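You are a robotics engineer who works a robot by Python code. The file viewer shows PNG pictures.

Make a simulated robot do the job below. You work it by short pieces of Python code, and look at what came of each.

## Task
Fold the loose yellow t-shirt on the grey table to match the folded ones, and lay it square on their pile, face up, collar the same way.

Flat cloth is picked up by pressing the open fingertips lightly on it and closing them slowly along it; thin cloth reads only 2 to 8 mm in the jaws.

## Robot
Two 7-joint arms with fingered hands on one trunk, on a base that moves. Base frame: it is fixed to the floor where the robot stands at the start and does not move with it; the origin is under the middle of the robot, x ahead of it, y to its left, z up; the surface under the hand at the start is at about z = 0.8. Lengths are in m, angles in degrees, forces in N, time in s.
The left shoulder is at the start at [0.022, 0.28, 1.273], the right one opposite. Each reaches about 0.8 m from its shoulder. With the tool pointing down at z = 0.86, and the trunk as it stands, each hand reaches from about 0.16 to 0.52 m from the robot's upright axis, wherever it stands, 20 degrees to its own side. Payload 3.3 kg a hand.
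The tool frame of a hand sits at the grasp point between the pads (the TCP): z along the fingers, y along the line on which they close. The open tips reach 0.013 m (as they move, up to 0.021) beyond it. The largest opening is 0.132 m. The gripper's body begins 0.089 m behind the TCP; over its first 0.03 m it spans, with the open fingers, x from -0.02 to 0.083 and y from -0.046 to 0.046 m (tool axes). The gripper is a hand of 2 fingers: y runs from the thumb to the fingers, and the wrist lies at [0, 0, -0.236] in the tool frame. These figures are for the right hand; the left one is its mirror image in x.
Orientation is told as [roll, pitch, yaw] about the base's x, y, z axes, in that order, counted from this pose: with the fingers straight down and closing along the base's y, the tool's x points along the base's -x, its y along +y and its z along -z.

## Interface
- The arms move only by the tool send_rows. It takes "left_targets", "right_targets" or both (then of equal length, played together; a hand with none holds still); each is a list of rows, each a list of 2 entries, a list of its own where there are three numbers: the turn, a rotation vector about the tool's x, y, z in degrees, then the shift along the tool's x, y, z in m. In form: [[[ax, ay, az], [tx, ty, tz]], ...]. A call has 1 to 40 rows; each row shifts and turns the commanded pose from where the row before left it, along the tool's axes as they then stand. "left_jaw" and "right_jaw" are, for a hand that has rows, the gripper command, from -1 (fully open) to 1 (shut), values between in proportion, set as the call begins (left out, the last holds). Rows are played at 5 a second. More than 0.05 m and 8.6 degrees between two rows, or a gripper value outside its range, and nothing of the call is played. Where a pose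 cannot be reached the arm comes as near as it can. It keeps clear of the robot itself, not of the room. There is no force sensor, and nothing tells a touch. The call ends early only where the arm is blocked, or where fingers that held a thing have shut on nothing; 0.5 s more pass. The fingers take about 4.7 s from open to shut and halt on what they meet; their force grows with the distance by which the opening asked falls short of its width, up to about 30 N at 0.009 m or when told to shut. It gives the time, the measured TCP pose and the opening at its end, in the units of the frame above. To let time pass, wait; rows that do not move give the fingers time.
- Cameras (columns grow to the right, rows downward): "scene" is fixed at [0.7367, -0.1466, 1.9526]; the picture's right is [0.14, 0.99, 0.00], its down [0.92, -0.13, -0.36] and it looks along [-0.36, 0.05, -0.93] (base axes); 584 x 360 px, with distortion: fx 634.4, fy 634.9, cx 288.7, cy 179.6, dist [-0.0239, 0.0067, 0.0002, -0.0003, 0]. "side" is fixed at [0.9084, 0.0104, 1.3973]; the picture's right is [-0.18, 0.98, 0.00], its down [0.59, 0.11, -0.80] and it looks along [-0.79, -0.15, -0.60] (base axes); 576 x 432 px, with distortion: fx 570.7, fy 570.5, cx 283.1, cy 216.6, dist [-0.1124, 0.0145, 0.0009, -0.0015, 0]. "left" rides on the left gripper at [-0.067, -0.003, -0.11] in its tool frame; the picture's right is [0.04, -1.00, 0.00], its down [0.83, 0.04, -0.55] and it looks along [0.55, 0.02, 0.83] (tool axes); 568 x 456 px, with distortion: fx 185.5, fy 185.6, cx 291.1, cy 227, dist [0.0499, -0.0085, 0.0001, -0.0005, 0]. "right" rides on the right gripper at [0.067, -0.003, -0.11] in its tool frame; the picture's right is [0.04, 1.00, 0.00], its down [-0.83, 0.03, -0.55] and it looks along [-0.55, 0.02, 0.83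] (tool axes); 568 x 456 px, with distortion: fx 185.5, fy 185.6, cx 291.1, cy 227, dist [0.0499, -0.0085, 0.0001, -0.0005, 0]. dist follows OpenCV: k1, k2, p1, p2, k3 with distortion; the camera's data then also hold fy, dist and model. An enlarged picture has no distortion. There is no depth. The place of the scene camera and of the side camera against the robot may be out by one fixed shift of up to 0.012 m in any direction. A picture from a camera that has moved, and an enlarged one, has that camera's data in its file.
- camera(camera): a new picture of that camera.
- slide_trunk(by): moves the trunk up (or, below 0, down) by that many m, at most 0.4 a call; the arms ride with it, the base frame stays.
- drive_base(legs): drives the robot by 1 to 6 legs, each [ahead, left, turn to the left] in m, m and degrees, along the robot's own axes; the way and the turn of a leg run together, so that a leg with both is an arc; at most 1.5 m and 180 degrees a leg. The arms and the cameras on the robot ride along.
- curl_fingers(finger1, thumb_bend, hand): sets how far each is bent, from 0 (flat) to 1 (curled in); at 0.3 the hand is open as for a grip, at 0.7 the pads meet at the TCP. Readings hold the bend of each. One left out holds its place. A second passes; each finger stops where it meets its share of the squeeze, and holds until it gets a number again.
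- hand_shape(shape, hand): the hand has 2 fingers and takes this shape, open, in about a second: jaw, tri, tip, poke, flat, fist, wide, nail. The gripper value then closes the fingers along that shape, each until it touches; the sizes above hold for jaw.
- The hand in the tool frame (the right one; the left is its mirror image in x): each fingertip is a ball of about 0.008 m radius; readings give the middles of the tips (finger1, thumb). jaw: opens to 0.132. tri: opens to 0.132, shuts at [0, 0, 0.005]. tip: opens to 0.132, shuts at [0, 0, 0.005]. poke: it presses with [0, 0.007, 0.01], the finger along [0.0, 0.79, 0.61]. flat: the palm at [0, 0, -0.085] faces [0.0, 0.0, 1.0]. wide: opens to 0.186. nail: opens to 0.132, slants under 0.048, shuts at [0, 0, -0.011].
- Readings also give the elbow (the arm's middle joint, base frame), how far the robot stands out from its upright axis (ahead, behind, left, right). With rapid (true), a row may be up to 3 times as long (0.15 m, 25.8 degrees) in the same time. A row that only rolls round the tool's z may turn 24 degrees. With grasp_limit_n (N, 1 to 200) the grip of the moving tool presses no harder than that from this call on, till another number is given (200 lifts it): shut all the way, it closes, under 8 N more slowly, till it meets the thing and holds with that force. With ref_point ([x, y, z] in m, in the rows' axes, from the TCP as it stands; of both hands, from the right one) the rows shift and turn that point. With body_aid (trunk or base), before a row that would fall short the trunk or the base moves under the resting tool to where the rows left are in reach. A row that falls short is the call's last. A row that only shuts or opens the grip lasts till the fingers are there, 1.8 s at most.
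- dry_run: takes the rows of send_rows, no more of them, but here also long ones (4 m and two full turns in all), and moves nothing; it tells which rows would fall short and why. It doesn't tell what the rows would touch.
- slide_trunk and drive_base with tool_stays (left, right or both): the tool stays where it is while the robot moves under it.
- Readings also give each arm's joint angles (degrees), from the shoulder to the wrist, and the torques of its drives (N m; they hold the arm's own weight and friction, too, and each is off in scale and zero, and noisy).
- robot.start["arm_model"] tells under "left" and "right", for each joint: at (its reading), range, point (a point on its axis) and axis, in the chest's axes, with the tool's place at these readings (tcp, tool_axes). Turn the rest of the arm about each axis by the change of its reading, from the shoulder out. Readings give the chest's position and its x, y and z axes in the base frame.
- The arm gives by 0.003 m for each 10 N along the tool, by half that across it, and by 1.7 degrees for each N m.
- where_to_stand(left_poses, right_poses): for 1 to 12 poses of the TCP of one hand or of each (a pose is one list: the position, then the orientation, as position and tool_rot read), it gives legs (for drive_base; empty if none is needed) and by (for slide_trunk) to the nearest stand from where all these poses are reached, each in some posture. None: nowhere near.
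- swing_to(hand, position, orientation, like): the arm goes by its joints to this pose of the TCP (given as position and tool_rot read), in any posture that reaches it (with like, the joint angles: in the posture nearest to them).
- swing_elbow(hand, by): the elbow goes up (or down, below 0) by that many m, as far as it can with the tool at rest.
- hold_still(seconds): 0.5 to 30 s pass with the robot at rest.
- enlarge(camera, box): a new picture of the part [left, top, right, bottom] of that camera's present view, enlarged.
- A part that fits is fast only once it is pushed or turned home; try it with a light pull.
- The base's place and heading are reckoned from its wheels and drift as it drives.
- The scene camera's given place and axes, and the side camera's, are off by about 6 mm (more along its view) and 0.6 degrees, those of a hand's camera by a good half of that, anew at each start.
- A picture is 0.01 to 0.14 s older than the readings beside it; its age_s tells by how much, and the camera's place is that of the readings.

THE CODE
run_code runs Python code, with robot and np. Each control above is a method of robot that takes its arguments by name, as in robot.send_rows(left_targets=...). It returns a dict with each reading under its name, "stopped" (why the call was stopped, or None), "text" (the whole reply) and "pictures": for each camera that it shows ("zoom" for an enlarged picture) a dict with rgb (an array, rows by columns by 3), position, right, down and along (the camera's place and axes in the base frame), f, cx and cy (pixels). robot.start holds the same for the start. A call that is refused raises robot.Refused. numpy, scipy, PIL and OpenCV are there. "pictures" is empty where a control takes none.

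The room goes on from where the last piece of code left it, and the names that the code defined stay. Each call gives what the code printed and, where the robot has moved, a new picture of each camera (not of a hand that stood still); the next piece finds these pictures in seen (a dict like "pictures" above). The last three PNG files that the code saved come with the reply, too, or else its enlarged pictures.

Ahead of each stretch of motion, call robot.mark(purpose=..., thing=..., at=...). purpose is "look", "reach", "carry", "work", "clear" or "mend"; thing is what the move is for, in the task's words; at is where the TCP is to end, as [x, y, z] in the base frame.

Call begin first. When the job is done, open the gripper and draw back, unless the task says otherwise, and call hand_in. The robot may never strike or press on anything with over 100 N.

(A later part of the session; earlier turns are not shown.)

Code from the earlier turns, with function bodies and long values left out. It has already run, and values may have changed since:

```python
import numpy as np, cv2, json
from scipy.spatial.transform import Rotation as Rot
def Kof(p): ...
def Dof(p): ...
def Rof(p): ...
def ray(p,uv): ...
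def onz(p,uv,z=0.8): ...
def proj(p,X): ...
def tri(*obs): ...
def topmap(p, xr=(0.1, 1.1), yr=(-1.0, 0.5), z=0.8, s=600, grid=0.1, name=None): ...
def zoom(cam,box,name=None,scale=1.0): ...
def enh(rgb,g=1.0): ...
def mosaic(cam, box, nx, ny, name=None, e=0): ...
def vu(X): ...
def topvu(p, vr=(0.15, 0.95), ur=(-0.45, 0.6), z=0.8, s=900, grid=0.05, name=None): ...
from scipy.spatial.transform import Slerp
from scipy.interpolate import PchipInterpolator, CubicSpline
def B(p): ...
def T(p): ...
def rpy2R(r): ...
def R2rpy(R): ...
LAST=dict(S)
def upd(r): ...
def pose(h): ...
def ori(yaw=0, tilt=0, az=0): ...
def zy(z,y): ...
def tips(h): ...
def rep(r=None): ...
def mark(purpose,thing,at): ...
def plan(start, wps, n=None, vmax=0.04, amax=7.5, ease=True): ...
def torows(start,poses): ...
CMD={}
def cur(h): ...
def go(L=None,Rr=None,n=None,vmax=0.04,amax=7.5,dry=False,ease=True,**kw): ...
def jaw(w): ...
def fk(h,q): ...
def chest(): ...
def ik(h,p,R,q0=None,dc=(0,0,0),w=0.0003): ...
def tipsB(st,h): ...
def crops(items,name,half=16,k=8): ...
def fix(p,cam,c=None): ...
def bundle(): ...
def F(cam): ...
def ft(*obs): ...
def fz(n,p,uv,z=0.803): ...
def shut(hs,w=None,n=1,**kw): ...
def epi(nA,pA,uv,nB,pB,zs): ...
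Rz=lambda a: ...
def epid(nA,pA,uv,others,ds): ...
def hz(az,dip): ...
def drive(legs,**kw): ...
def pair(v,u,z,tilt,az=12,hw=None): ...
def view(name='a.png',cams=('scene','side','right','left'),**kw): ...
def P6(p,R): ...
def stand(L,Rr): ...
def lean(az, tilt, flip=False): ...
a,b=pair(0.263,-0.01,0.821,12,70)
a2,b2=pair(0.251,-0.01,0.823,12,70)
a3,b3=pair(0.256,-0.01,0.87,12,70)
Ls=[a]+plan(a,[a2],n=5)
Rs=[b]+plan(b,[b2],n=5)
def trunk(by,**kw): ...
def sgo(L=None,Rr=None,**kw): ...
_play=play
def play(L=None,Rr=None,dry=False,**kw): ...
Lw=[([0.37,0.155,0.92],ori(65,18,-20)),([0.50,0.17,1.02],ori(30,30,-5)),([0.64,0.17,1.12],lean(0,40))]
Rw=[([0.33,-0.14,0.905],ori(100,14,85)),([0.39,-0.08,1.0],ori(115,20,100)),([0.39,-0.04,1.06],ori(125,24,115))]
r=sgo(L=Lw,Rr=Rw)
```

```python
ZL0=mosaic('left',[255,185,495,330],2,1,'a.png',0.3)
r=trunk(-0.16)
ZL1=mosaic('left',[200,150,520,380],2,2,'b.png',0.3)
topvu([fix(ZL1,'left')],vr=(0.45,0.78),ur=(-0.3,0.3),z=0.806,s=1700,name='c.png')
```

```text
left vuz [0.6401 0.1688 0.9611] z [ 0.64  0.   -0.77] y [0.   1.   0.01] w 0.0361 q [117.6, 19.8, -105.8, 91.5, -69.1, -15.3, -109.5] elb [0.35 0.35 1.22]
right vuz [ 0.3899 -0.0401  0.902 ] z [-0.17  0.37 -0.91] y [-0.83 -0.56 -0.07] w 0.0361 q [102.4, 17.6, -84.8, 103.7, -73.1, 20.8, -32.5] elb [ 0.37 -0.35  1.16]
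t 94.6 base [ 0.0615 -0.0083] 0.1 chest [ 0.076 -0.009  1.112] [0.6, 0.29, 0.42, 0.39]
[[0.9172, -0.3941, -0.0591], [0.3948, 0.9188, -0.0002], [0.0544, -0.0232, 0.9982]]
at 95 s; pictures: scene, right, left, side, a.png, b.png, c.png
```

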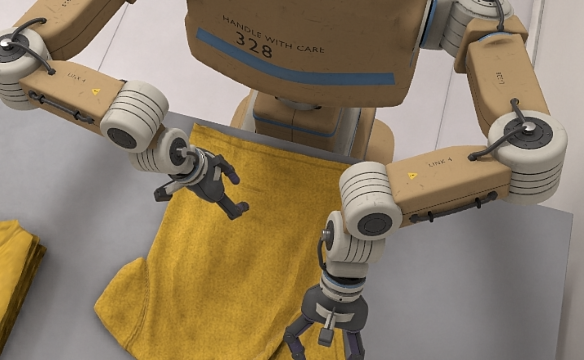

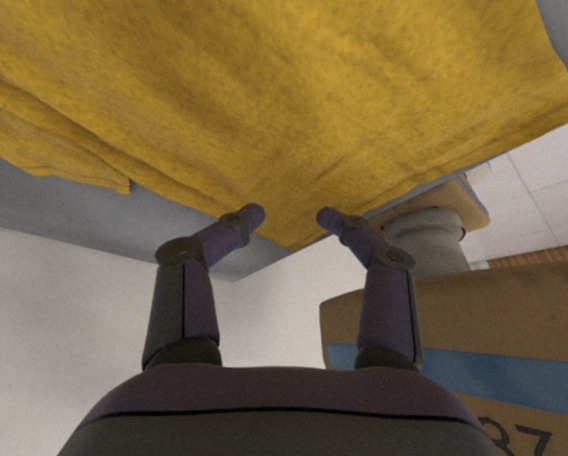

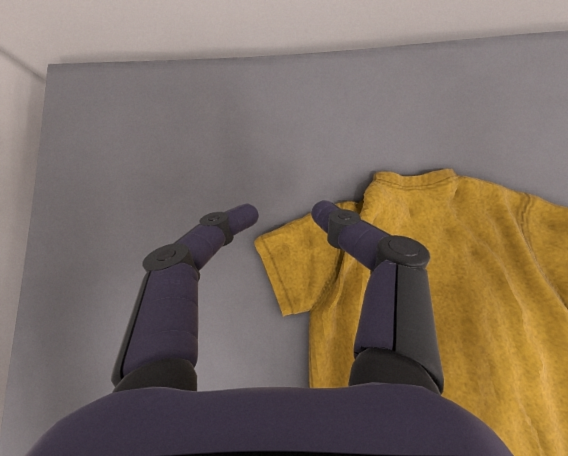

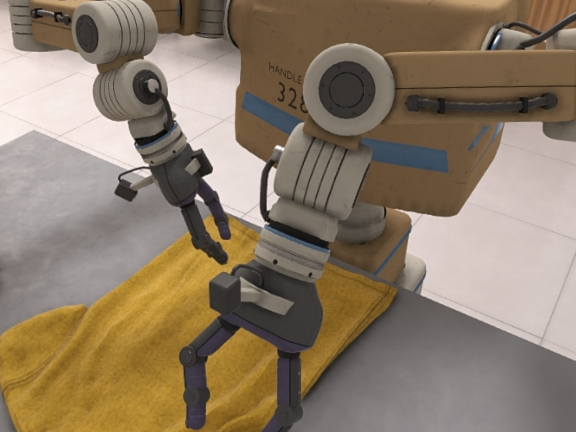

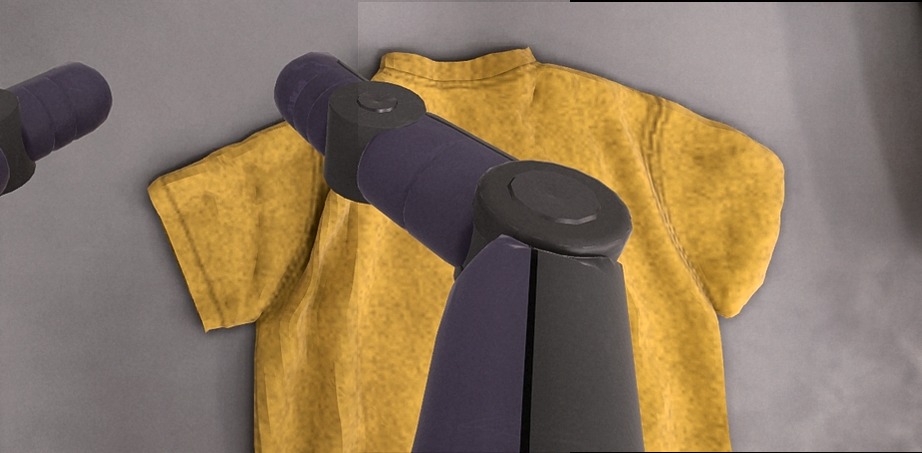

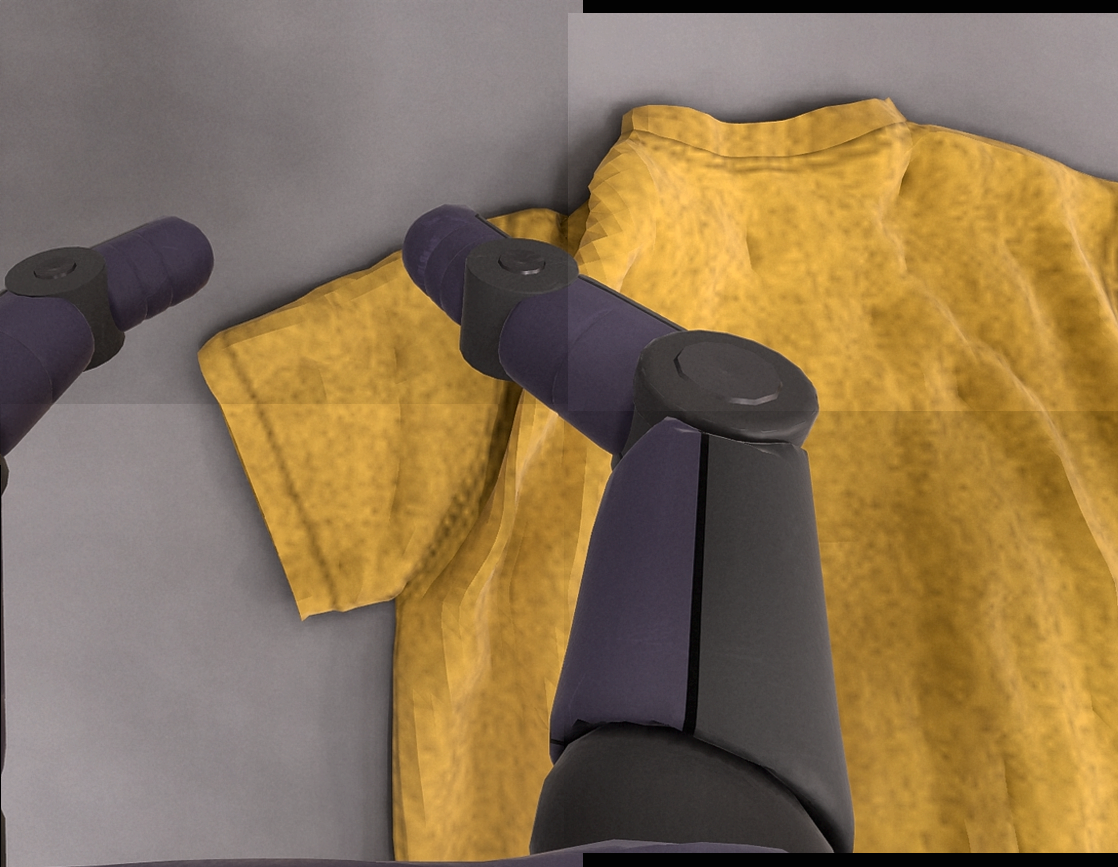

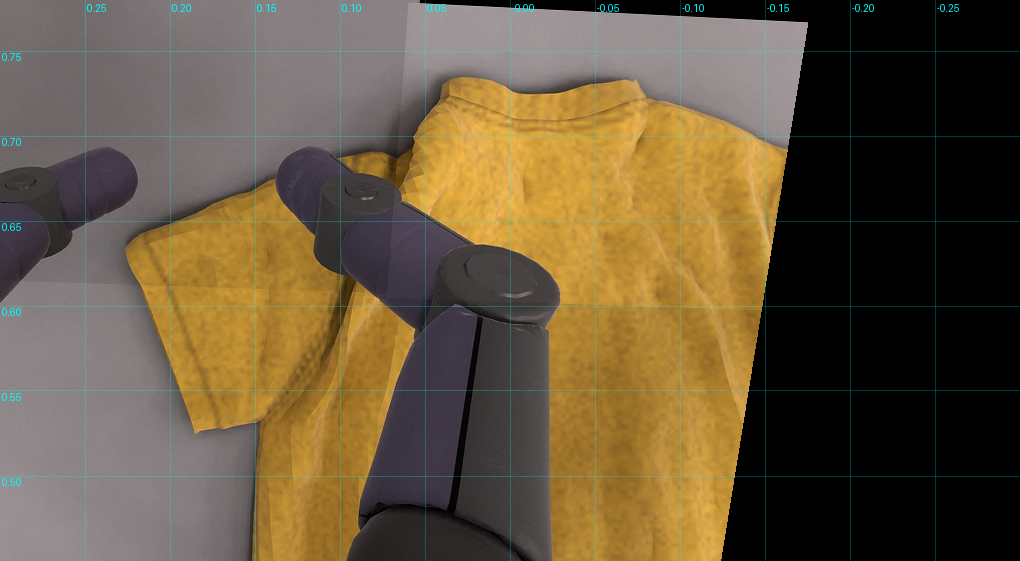

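```python
def tcp(tip,R): return np.array(tip,float)-0.0055*R[:,2]
RlS=lean(0,45); RrH=lean(130,32)
gL=tcp([0.622,0.195,0.8085],RlS); gR=tcp([0.269,0.142,0.8085],RrH)
print(ik('left',gL,RlS),ik('right',gR,RrH))
up=np.array([0,0,1.])
mark('reach','left sleeve and left hem corner of the t-shirt',gL)
r=sgo(L=[(gL+0.06*up,RlS),(gL+0.012*up,RlS)],Rr=[(gR+[0.01,-0.02,0.05],RrH),(gR+0.012*up,RrH)],vmax=0.03); rep(r)
print([t.round(4) for h in ('left','right') for t in tips(h)])
zoom('left',[210,150,370,280],'a.png');zoom('right',[210,150,370,280],'b.png')
```

```text
(array([ 100.,   25., -118.,  100.,  -49.,  -41., -112.]), 0.0, 0.0, array([0.36, 0.38, 1.13])) (array([ 88., -14., -92.,  85., -61.,  11., -30.]), 0.0, 0.0, array([ 0.37, -0.19,  1.08]))
dry 11 every row is in reach
left rows 11 err [ 0.0004  0.0004 -0.0012] 0.2 w 0.0361
right rows 11 err [ 0.0001 -0.0006 -0.001 ] 0.1 w 0.0361
left vuz [0.6185 0.1954 0.8232] z [ 0.7  -0.   -0.71] y [ 0.  1. -0.] w 0.0361 q [100.6, 26.6, -114.5, 102.2, -53.2, -40.7, -111.0] elb [0.36 0.38 1.14]
right vuz [0.271  0.1392 0.8242] z [-0.34  0.41 -0.85] y [-0.77 -0.64 -0.  ] w 0.0361 q [91.2, -13.9, -93.5, 87.3, -58.2, 12.9, -25.7] elb [ 0.37 -0.19  1.1 ]
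t 97.9 base [ 0.0615 -0.0083] 0.1 chest [ 0.076 -0.008  1.112] [0.58, 0.29, 0.46, 0.34]
[array([0.6217, 0.2215, 0.8192]), array([0.621 , 0.168 , 0.8199]), array([0.2496, 0.1255, 0.8196]), array([0.2887, 0.1579, 0.8198])]
at 98 s; pictures: scene, right, left, side, a.png, b.png
```

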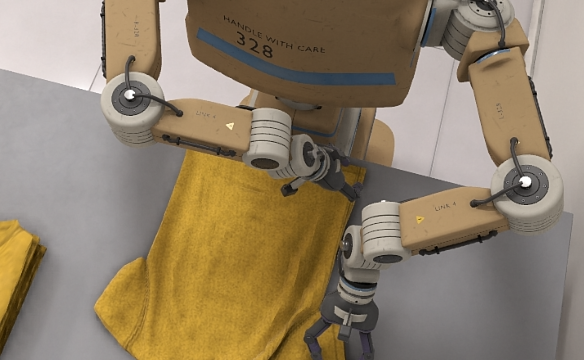

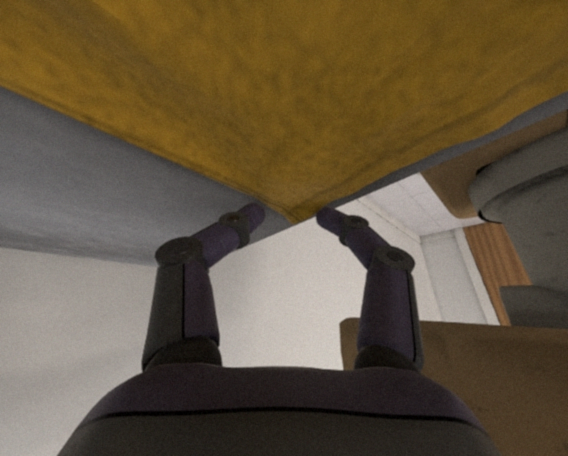

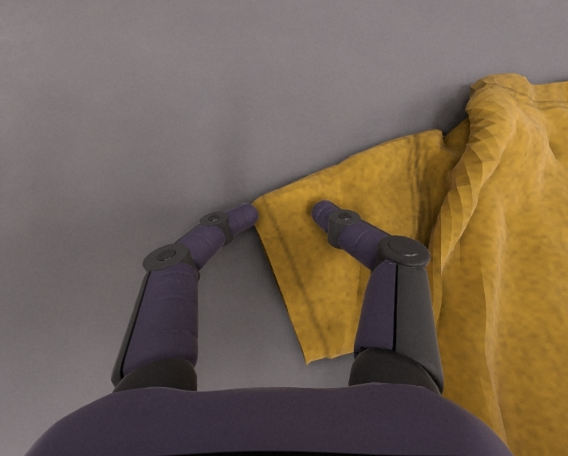

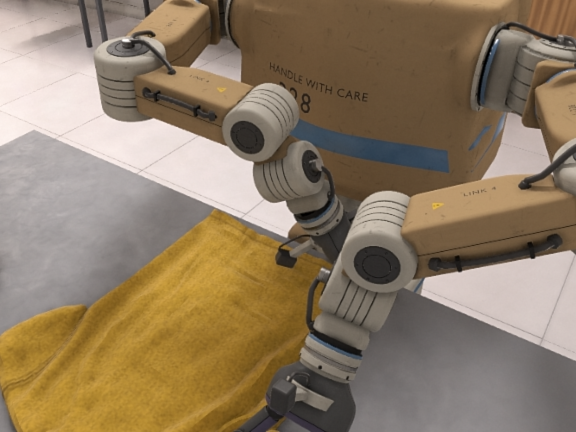

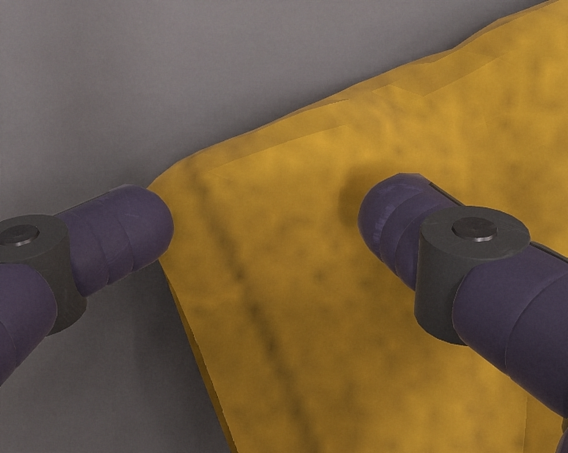

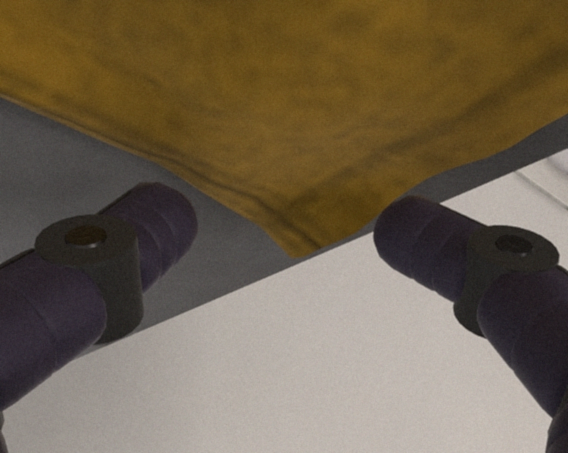

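```python
gL=tcp([0.620,0.195,0.8095],RlS); gR=tcp([0.270,0.141,0.8095],RrH)
r=go(L=[(gL,RlS)],Rr=[(gR,RrH)],n=3)
print([t.round(4) for h in ('left','right') for t in tips(h)])
r=shut(['left','right'],n=1,grasp_limit_n=12)
print([t.round(4) for h in ('left','right') for t in tips(h)])
mark('work','left side of the t-shirt: draw the sleeve out flat',gL+[-0.008,0.02,0.02])
r=go(L=[(gL+[-0.008,0.02,0.018],RlS)],Rr=[(gR+[-0.002,0.0,0.018],RrH)],n=5); rep(r)
zoom('left',[200,120,400,300],'a.png');zoom('right',[210,150,370,280],'b.png')
```

```text
left rows 3 err [ 0.001   0.0007 -0.0003] 0.1 w 0.0361
right rows 3 err [0.     0.0001 0.0007] 0.1 w 0.0367
[array([0.6203, 0.2218, 0.8091]), array([0.6197, 0.1683, 0.8098]), array([0.2505, 0.1251, 0.8103]), array([0.2897, 0.1575, 0.8105])]
left rows 1 err [0.0008 0.0001 0.0004] 0.3 w 0.0
right rows 1 err [ 0.0004 -0.0008  0.001 ] 0.1 w 0.0
[array([0.6215, 0.2027, 0.8095]), array([0.6218, 0.1853, 0.8098]), array([0.2603, 0.1314, 0.8104]), array([0.273 , 0.1419, 0.8114])]
left rows 5 err [ 0.0003  0.0007 -0.0011] 0.3 w 0.0
right rows 5 err [ 0.0001 -0.0003 -0.0013] 0.1 w 0.0
left vuz [0.6085 0.2157 0.8303] z [ 0.7  -0.   -0.71] y [ 0.  1. -0.] w 0.0 q [103.1, 30.8, -116.2, 106.9, -52.7, -40.8, -110.9] elb [0.35 0.4  1.14]
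right vuz [0.27   0.1384 0.8309] z [-0.34  0.41 -0.85] y [-0.77 -0.64 -0.  ] w 0.0 q [92.0, -13.7, -92.6, 88.1, -58.9, 13.1, -24.9] elb [ 0.37 -0.19  1.1 ]
t 102.4 base [ 0.0615 -0.0083] 0.1 chest [ 0.076 -0.008  1.111] [0.57, 0.29, 0.48, 0.34]
at 103 s; pictures: scene, right, left, side, a.png, b.png
```

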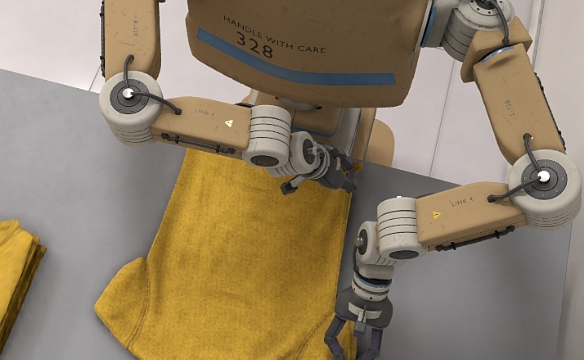

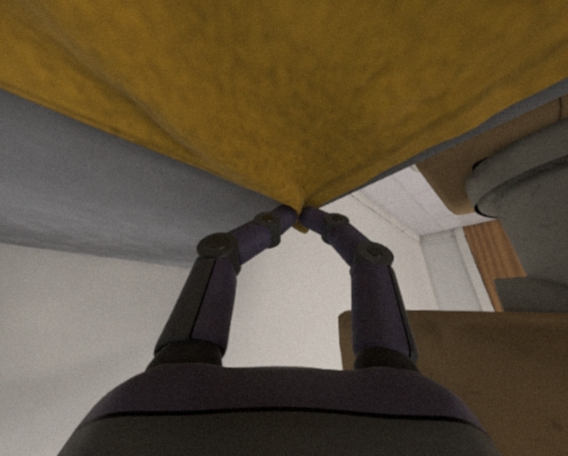

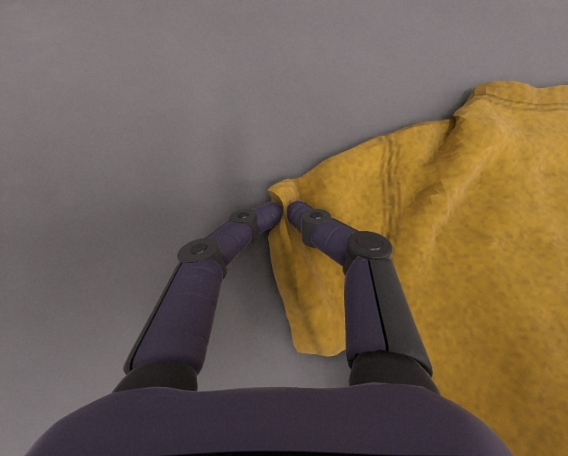

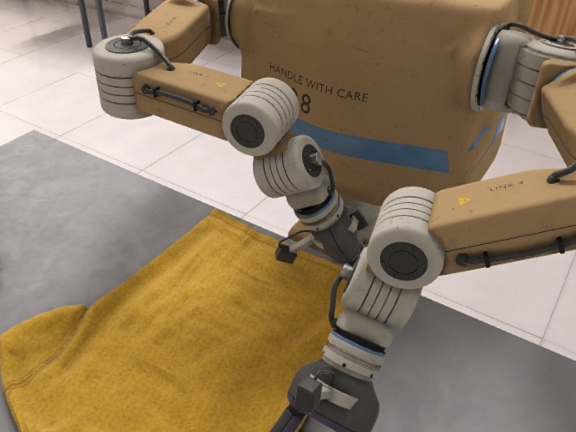

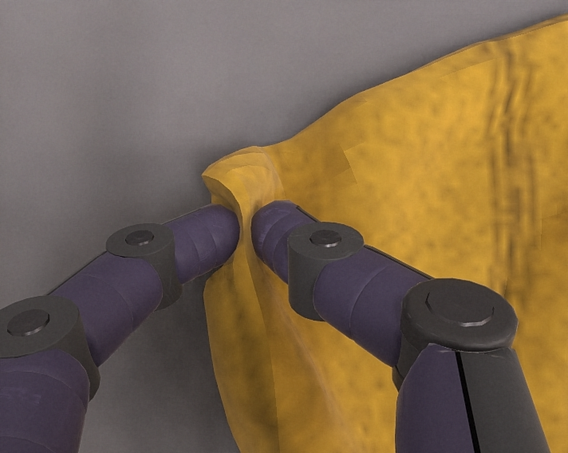

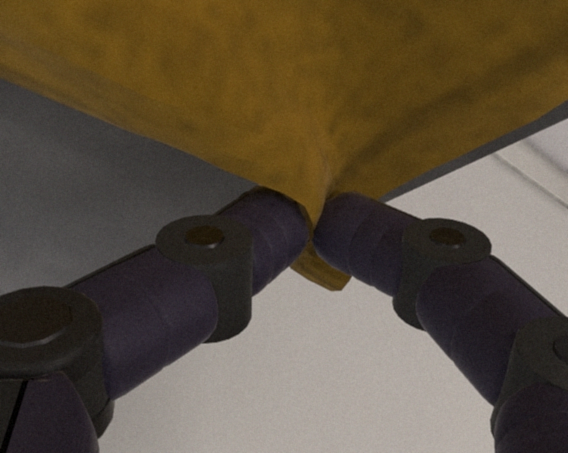

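```python
ZL2=mosaic('left',[250,50,566,380],2,2,'a.png',0.3)
topvu([fix(ZL2,'left')],vr=(0.45,0.78),ur=(-0.1,0.3),z=0.808,s=2200,name='c.png')
```

```text
at 103 s; pictures: a.png, c.png
```

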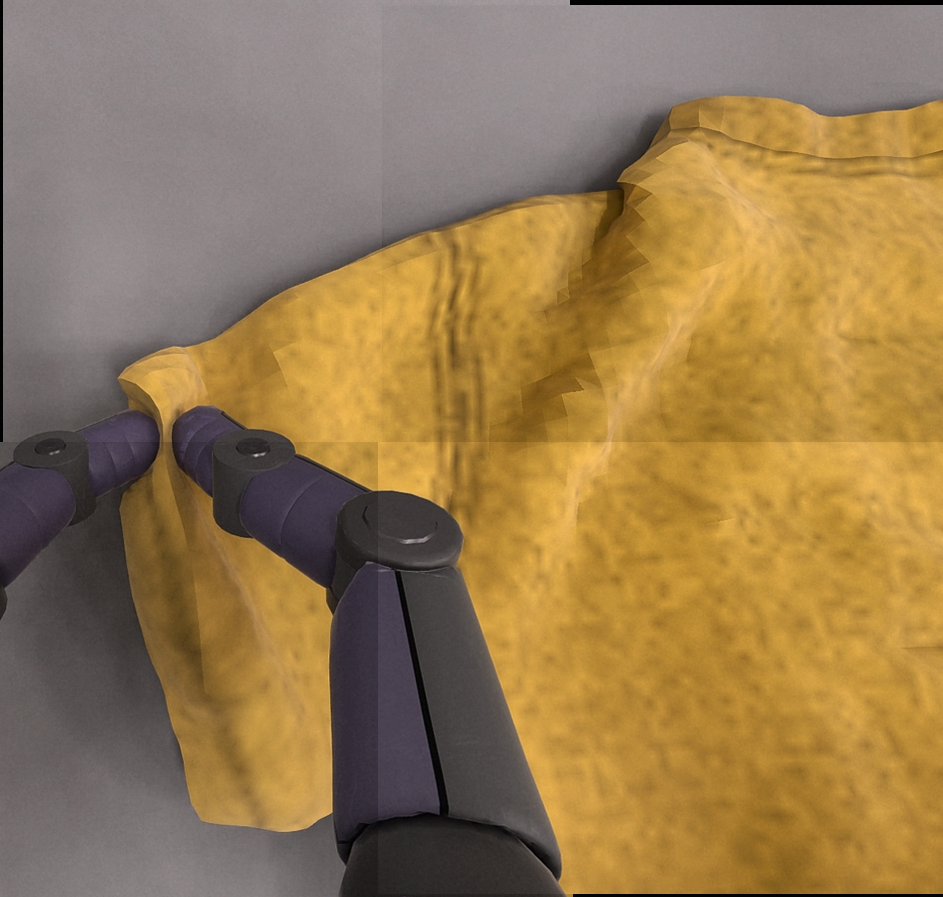

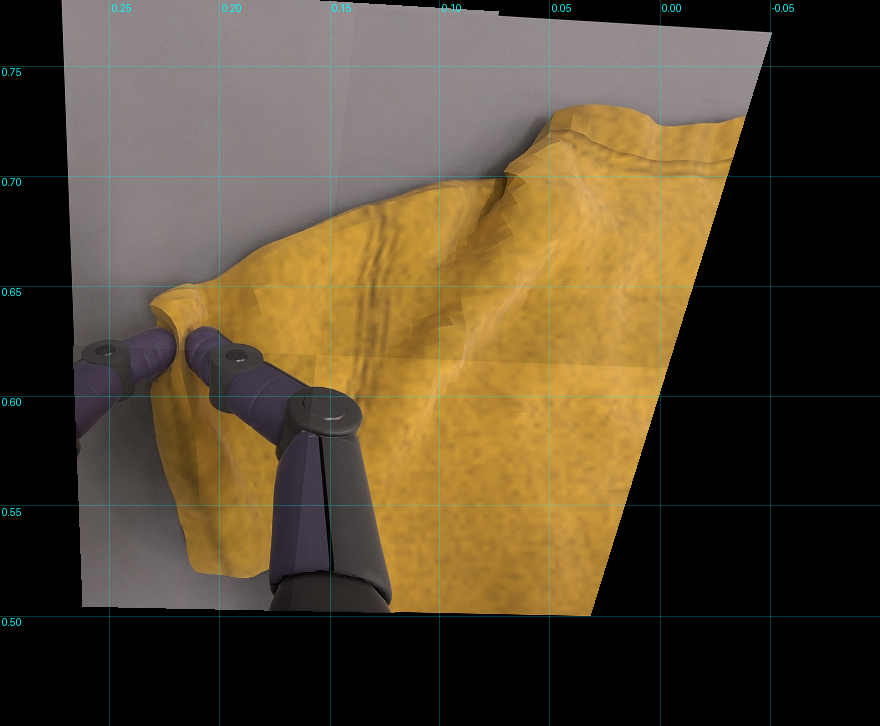

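```python
def arc(u0,u1,v0,v1,z0,z1,peak,Rs):
    fs=[0.2,0.38,0.5,0.62,0.8,1.0]; hs=[0.45,0.86,1.0,0.9,0.5,0]
    sl=Slerp([0,1],Rot.from_matrix(Rs))
    return [(np.array([v0+(v1-v0)*f,u0+(u1-u0)*f,z0+(z1-z0)*f+h*(peak-(z0+z1)/2)]),sl(f).as_matrix()) for f,h in zip(fs,hs)]
def timed(start,wps,ts):
    # waypoints reached at the given row numbers
    P=[start]+wps; t=np.r_[0,ts]
    fp=PchipInterpolator(t,np.array([p for p,_ in P])); fr=Slerp(t,Rot.from_matrix(np.array([R for _,R in P])))
    return [(fp(x),fr(x).as_matrix()) for x in range(1,int(t[-1])+1)]
def splay(L=None,Rr=None,**kw):
    r=play(L,Rr,dry=True)
    if 'every row is in reach' not in r['text']: raise RuntimeError('not in reach')
    return play(L,Rr,**kw)
RlE=lean(-18,45); RrE=ori(215,20,105)
Lw=[(np.array([0.616,0.227,0.836]),RlS)]+arc(0.227,-0.050,0.616,0.612,0.832,0.832,0.94,[RlS,RlE])
Rw=[(cur('right')[0],RrH)]+arc(0.139,0.040,0.269,0.268,0.83,0.83,0.866,[RrH,RrE])
ts=[3,7,10,12,14,17,22]
Ls=timed(cur('left'),Lw,ts); Rs=timed(cur('right'),Rw,ts)
mark('work','left side of the t-shirt: fold it over the back',Lw[-1][0])
r=splay(Ls,Rs); rep(r)
view('a.png',('scene',)); view('b.png',('left',)); view('c.png',('side',))
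```

```text
dry 22 every row is in reach
left rows 22 err [ 0.0008  0.0002 -0.0016] 0.1 w 0.0
right rows 22 err [-0.0002 -0.0002 -0.0014] 0.2 w 0.0
left vuz [ 0.6128 -0.0498  0.8304] z [ 0.67 -0.22 -0.71] y [ 0.31  0.95 -0.  ] w 0.0 q [99.4, -8.7, -112.9, 75.1, -49.4, -29.3, -116.6] elb [0.37 0.2  1.13]
right vuz [0.2678 0.0398 0.8286] z [-0.09  0.33 -0.94] y [ 0.56 -0.76 -0.32] w 0.0 q [107.8, -5.1, -101.8, 120.4, -52.7, -1.1, -89.1] elb [ 0.37 -0.23  1.18]
t 108.0 base [ 0.0615 -0.0083] 0.1 chest [ 0.076 -0.009  1.112] [0.57, 0.29, 0.34, 0.34]
at 108 s; pictures: scene, right, left, side, a.png, b.png, c.png
```

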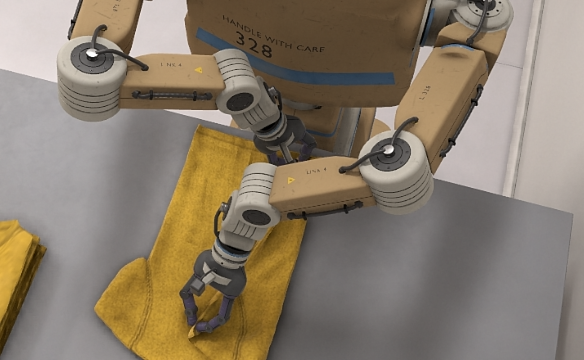

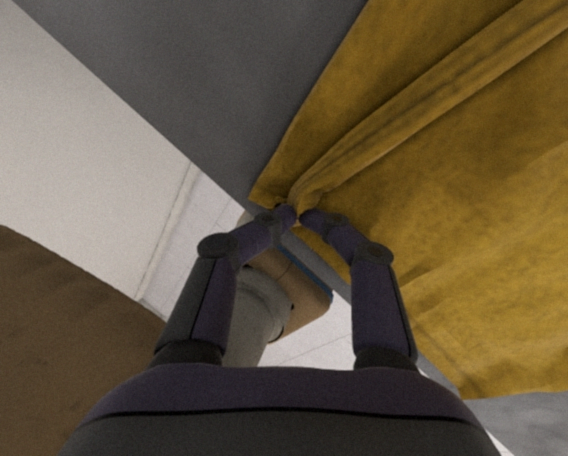

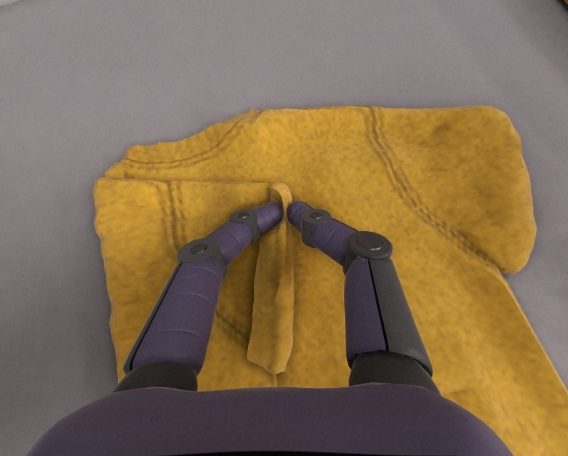

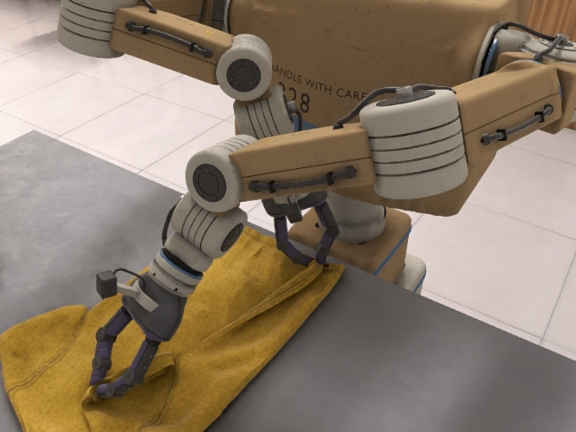

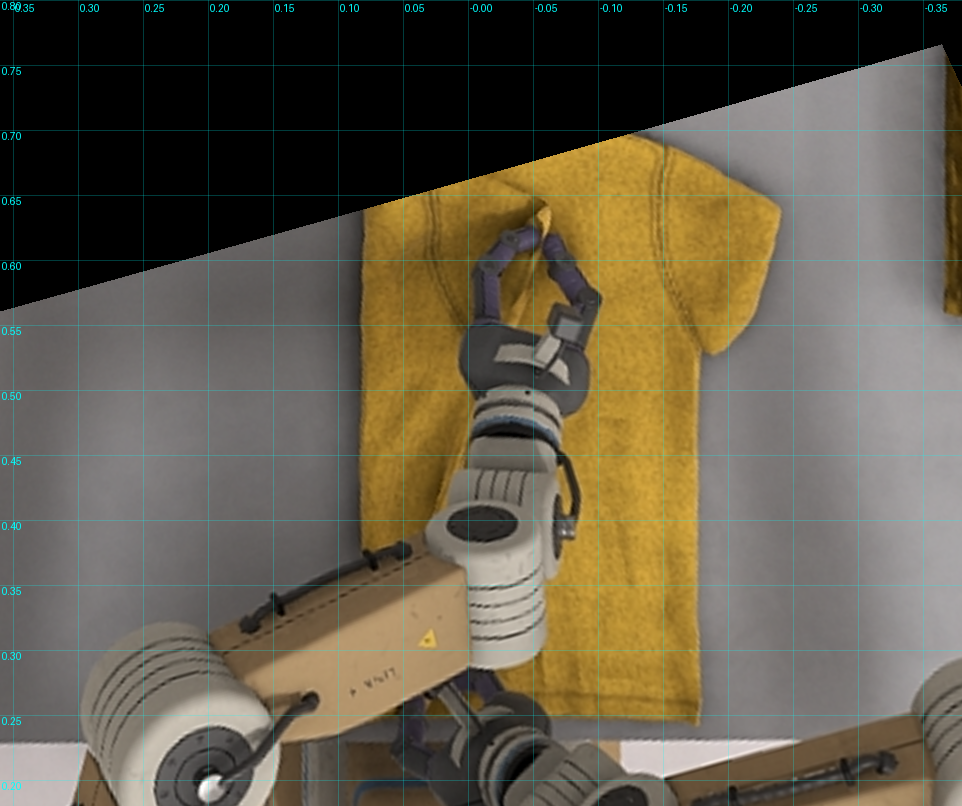

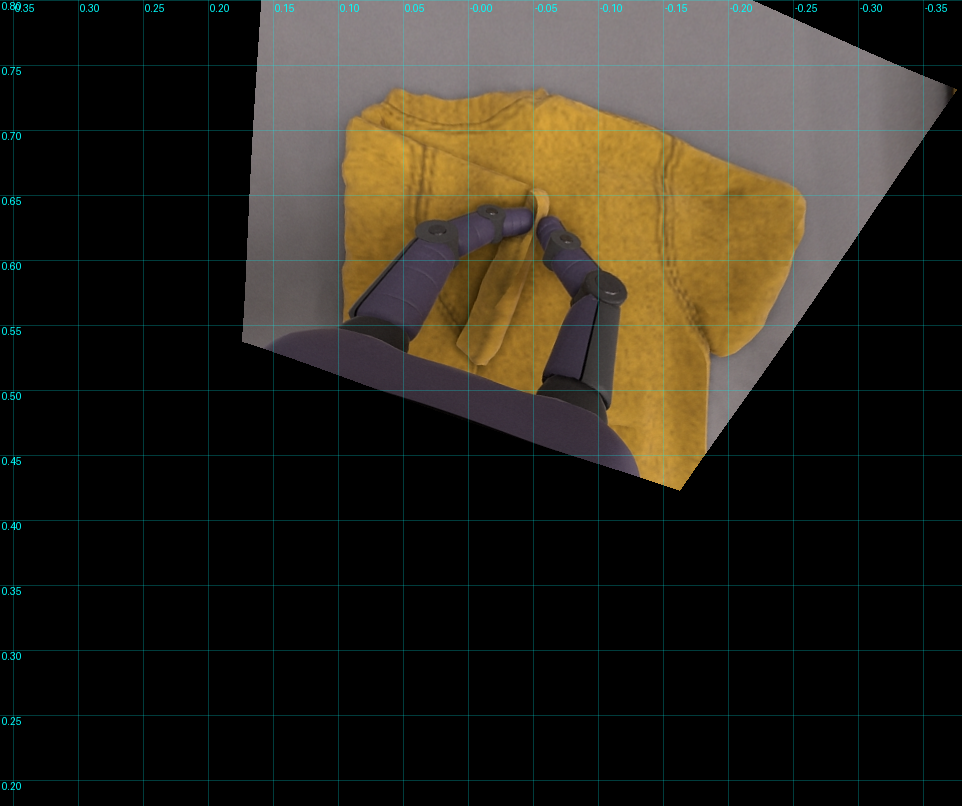

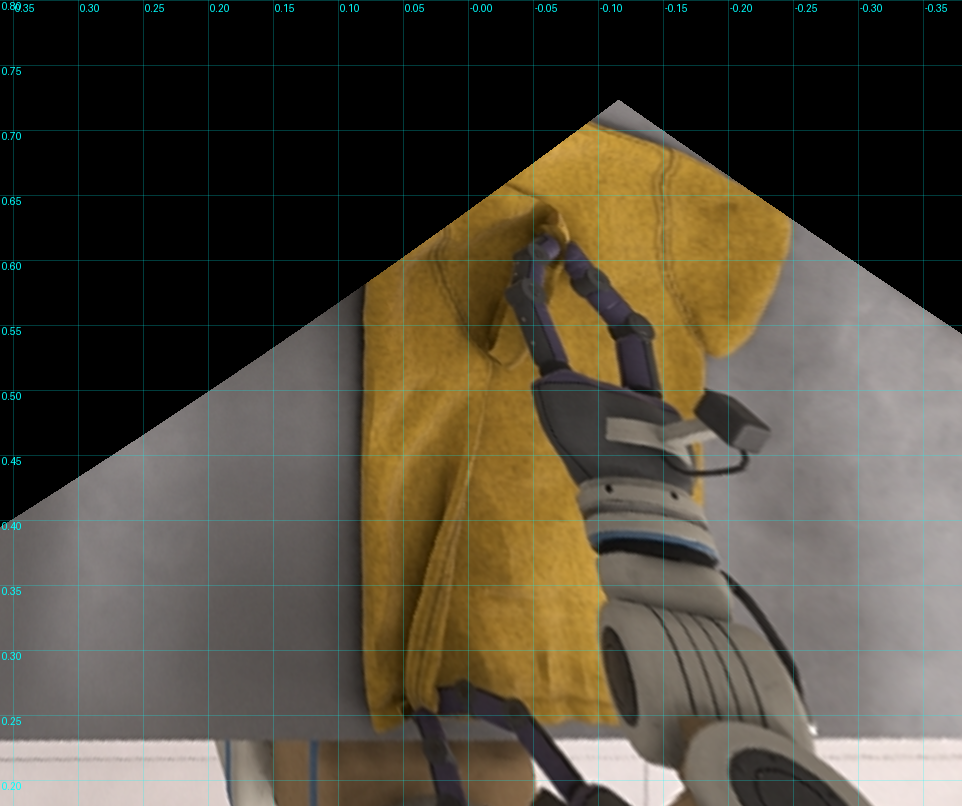

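```python
Zd=mosaic('side',[190,230,360,360],2,2,'a.png',0.5)
Zr_=mosaic('right',[220,2,566,300],2,2,'b.png',0.5)
Zl_=mosaic('left',[80,90,330,400],1,2,'c.png',0.5)
```

```text
at 108 s; pictures: a.png, b.png, c.png
```

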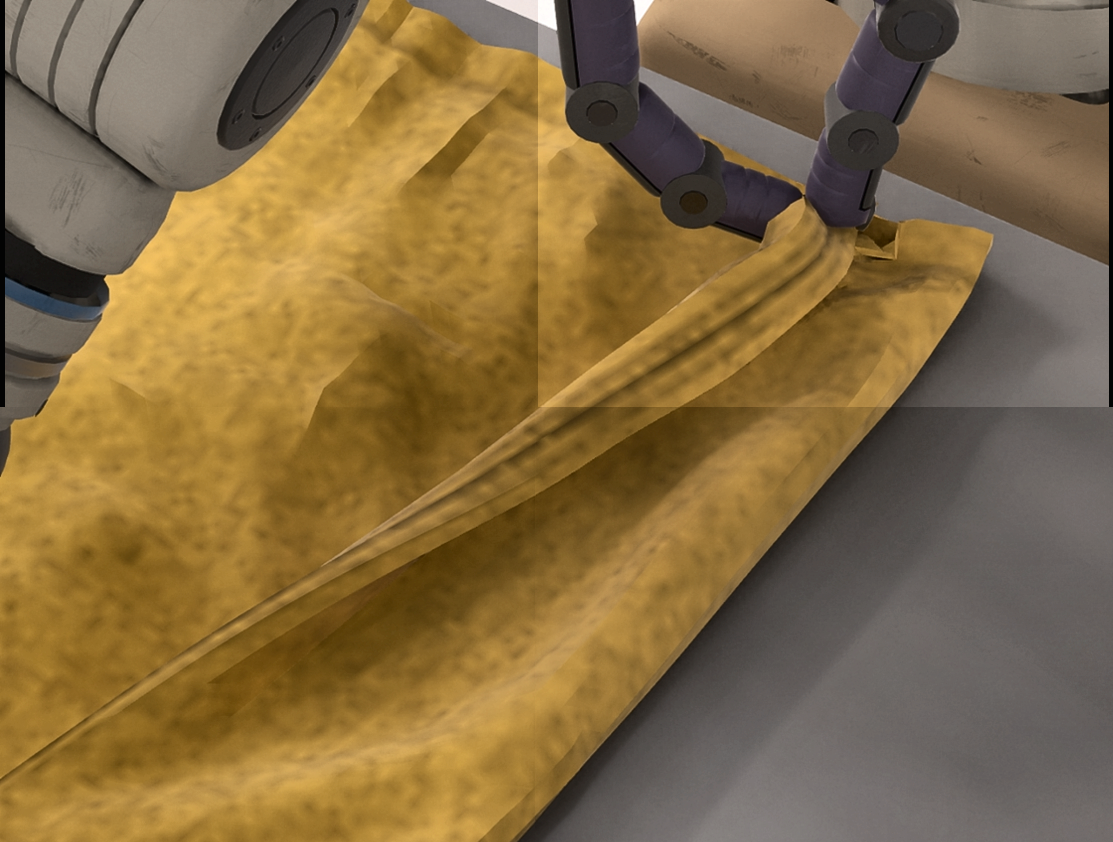

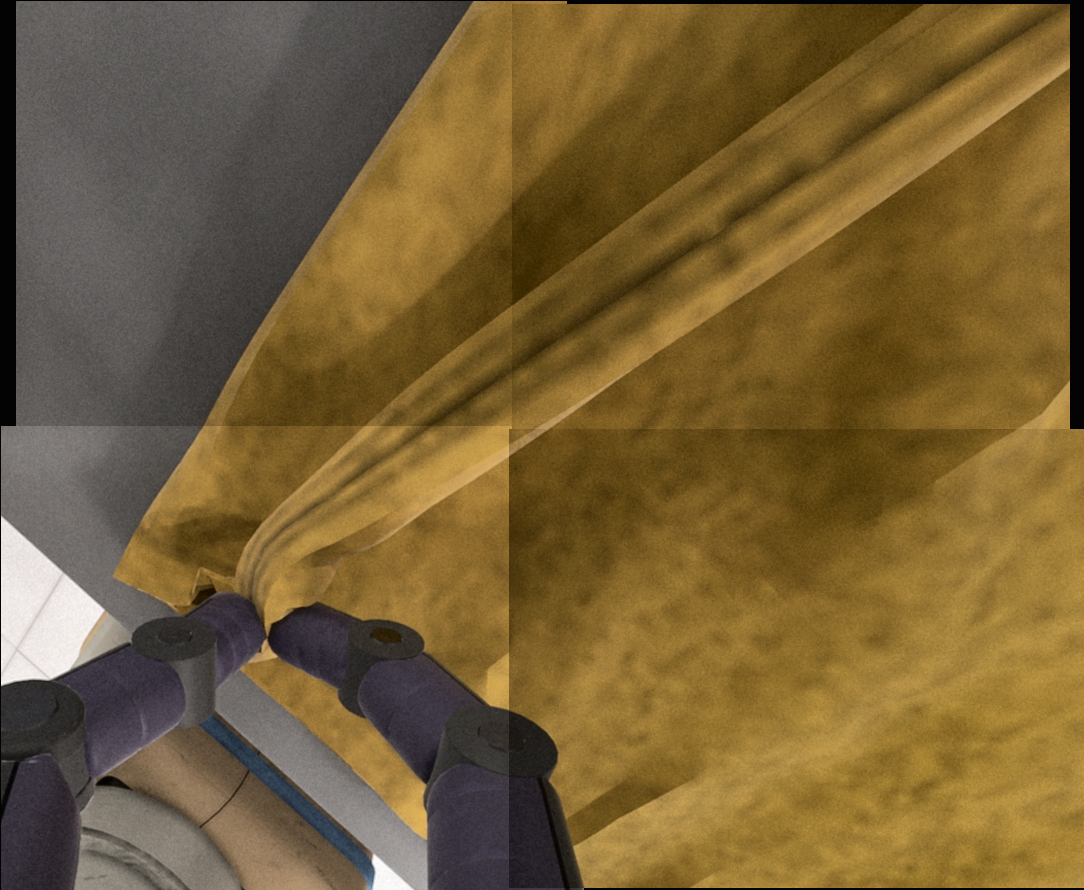

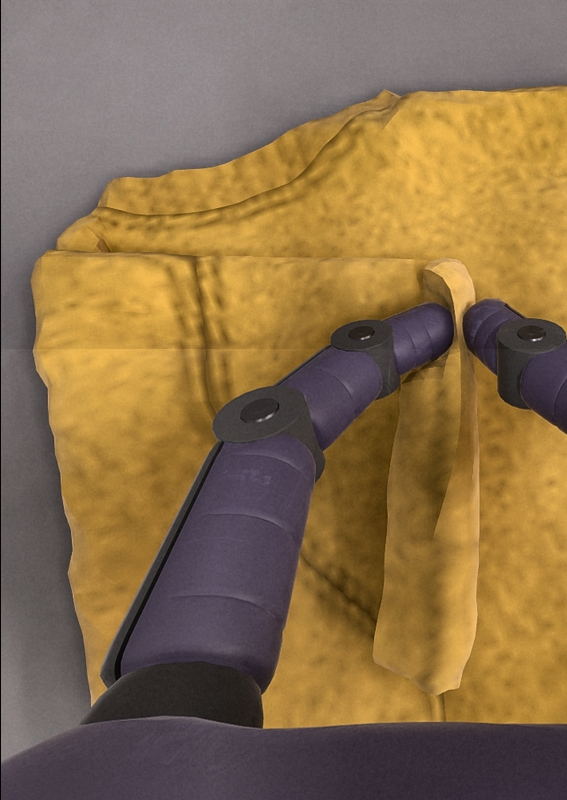

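```python
pl,Rl=cur('left'); pr,Rr=cur('right')
Lw=[(pl+[0,-0.004,-0.003],Rl),(pl+[0,-0.022,-0.005],Rl),(pl+[0,-0.05,-0.004],Rl),(pl+[-0.005,-0.058,0.02],Rl),(pl+[-0.02,-0.045,0.06],Rl)]
Rw=[(pr+[0,-0.003,-0.001],Rr),(pr+[0.002,-0.02,-0.001],Rr),(pr+[0.005,-0.05,0.0],Rr),(pr+[0.012,-0.065,0.02],Rr),(pr+[0.04,-0.11,0.05],ori(210,15,95))]
ts=[2,5,8,10,13]
mark('clear','left side of the t-shirt: smooth it down and let go',Lw[-1][0])
r=splay(timed(cur('left'),Lw,ts),timed(cur('right'),Rw,ts),left_jaw=jaw(0.036),right_jaw=jaw(0.036)); rep(r)
view('a.png',('side',)); view('b.png',('left',))
```

```text
dry 13 every row is in reach
left rows 13 err [ 0.0013  0.0003 -0.002 ] 0.1 w 0.0378
right rows 13 err [-0.0005 -0.0015 -0.0011] 0.4 w 0.036
left vuz [ 0.5933 -0.0947  0.89  ] z [ 0.67 -0.22 -0.71] y [ 0.31  0.95 -0.  ] w 0.0378 q [93.0, -13.0, -86.3, 68.0, -68.1, -40.4, -127.0] elb [0.37 0.18 1.11]
right vuz [ 0.3075 -0.0715  0.8789] z [-0.02  0.26 -0.96] y [ 0.5  -0.83 -0.24] w 0.036 q [118.7, 15.9, -100.2, 134.8, -56.5, 8.3, -87.4] elb [ 0.35 -0.34  1.23]
t 111.5 base [ 0.0615 -0.0083] 0.1 chest [ 0.076 -0.01   1.112] [0.56, 0.29, 0.34, 0.4]
at 112 s; pictures: scene, right, left, side, a.png, b.png
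```

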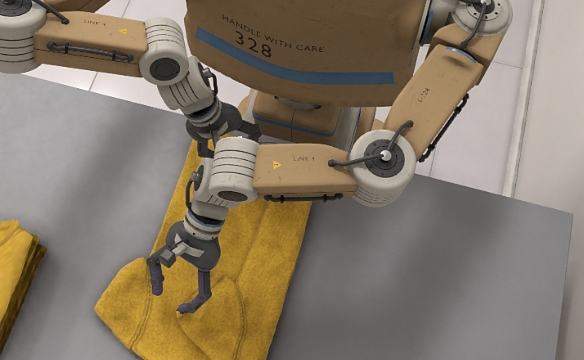

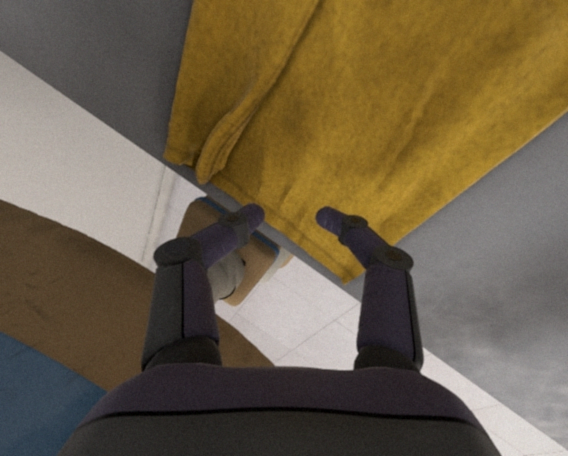

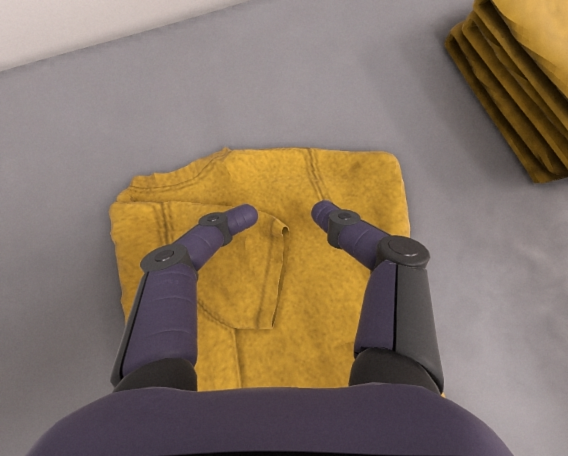

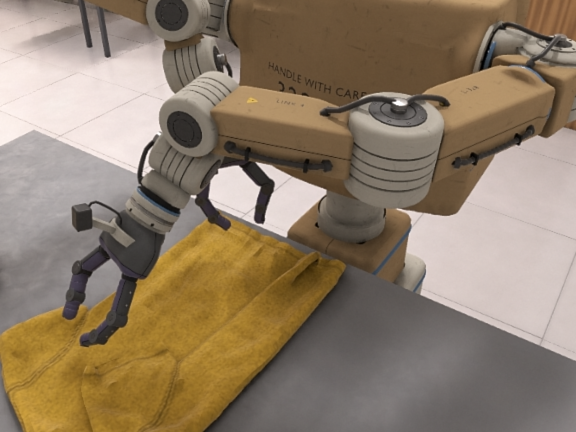

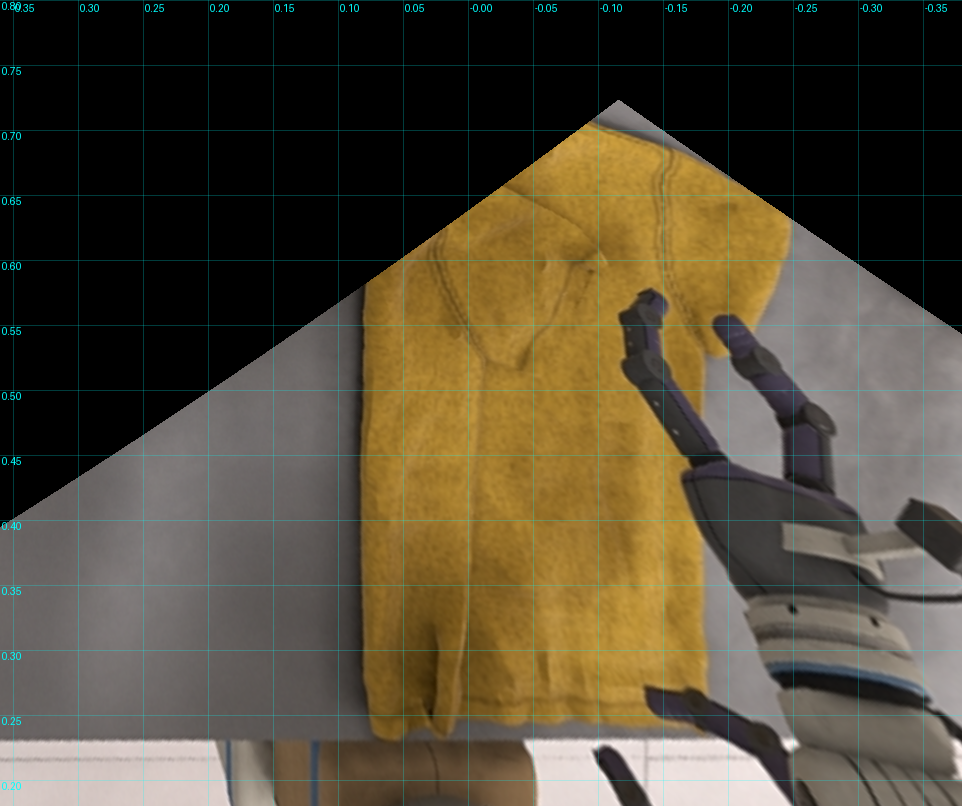

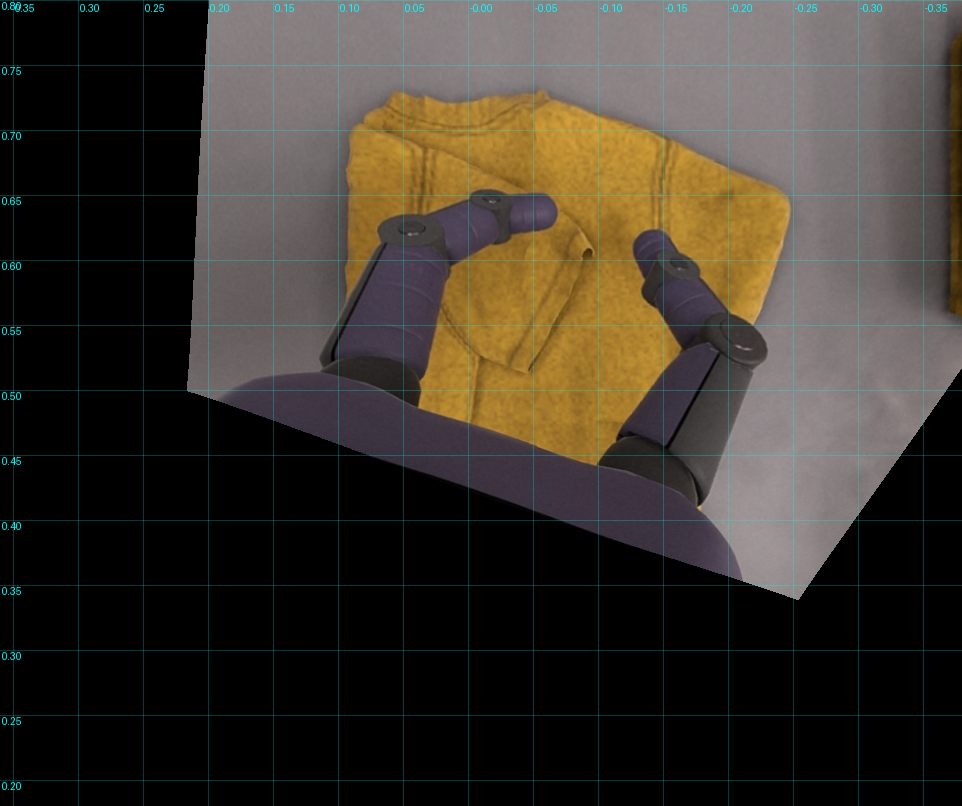

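```python
RrS=lean(0,45,True); RlH=lean(-130,32,True)
Lw=[([0.56,-0.02,0.92],ori(-5,35,-25)),([0.43,0.03,0.91],ori(20,20,-70)),([0.32,-0.03,0.885],ori(40,26,-115))]
Rw=[([0.38,-0.20,0.90],ori(200,15,45)),([0.52,-0.23,0.92],ori(188,32,8)),([0.61,-0.22,0.91],RrS)]
mark('reach','right sleeve and right hem corner of the t-shirt',[0.62,-0.215,0.815])
r=splay(timed(cur('left'),Lw,[6,11,17]),timed(cur('right'),Rw,[5,11,17])); rep(r)
Zr_=mosaic('right',[130,130,420,380],2,2,'a.png',0.4)
Zl_=mosaic('left',[230,130,566,300],2,1,'b.png',0.4)
topvu([fix(Zr_,'right')],vr=(0.45,0.78),ur=(-0.33,0.1),z=0.807,s=2200,name='c.png')
```

```text
dry 17 every row is in reach
left rows 17 err [-0.      0.0006 -0.0013] 0.3 w 0.0378
right rows 17 err [-0.0002 -0.0012 -0.0019] 0.2 w 0.0359
left vuz [ 0.32   -0.0294  0.8837] z [-0.18 -0.39 -0.9 ] y [-0.66  0.73 -0.18] w 0.0378 q [100.2, 10.0, -85.7, 114.2, -66.3, 12.3, -31.2] elb [0.38 0.3  1.15]
right vuz [ 0.6098 -0.2212  0.9081] z [ 0.7   0.   -0.71] y [ 0. -1. -0.] w 0.0359 q [114.7, 28.9, -113.3, 110.0, -63.1, -30.9, -101.9] elb [ 0.35 -0.41  1.2 ]
t 115.6 base [ 0.0615 -0.0083] 0.1 chest [ 0.076 -0.01   1.112] [0.57, 0.29, 0.36, 0.47]
at 116 s; pictures: scene, right, left, side, a.png, b.png, c.png
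```

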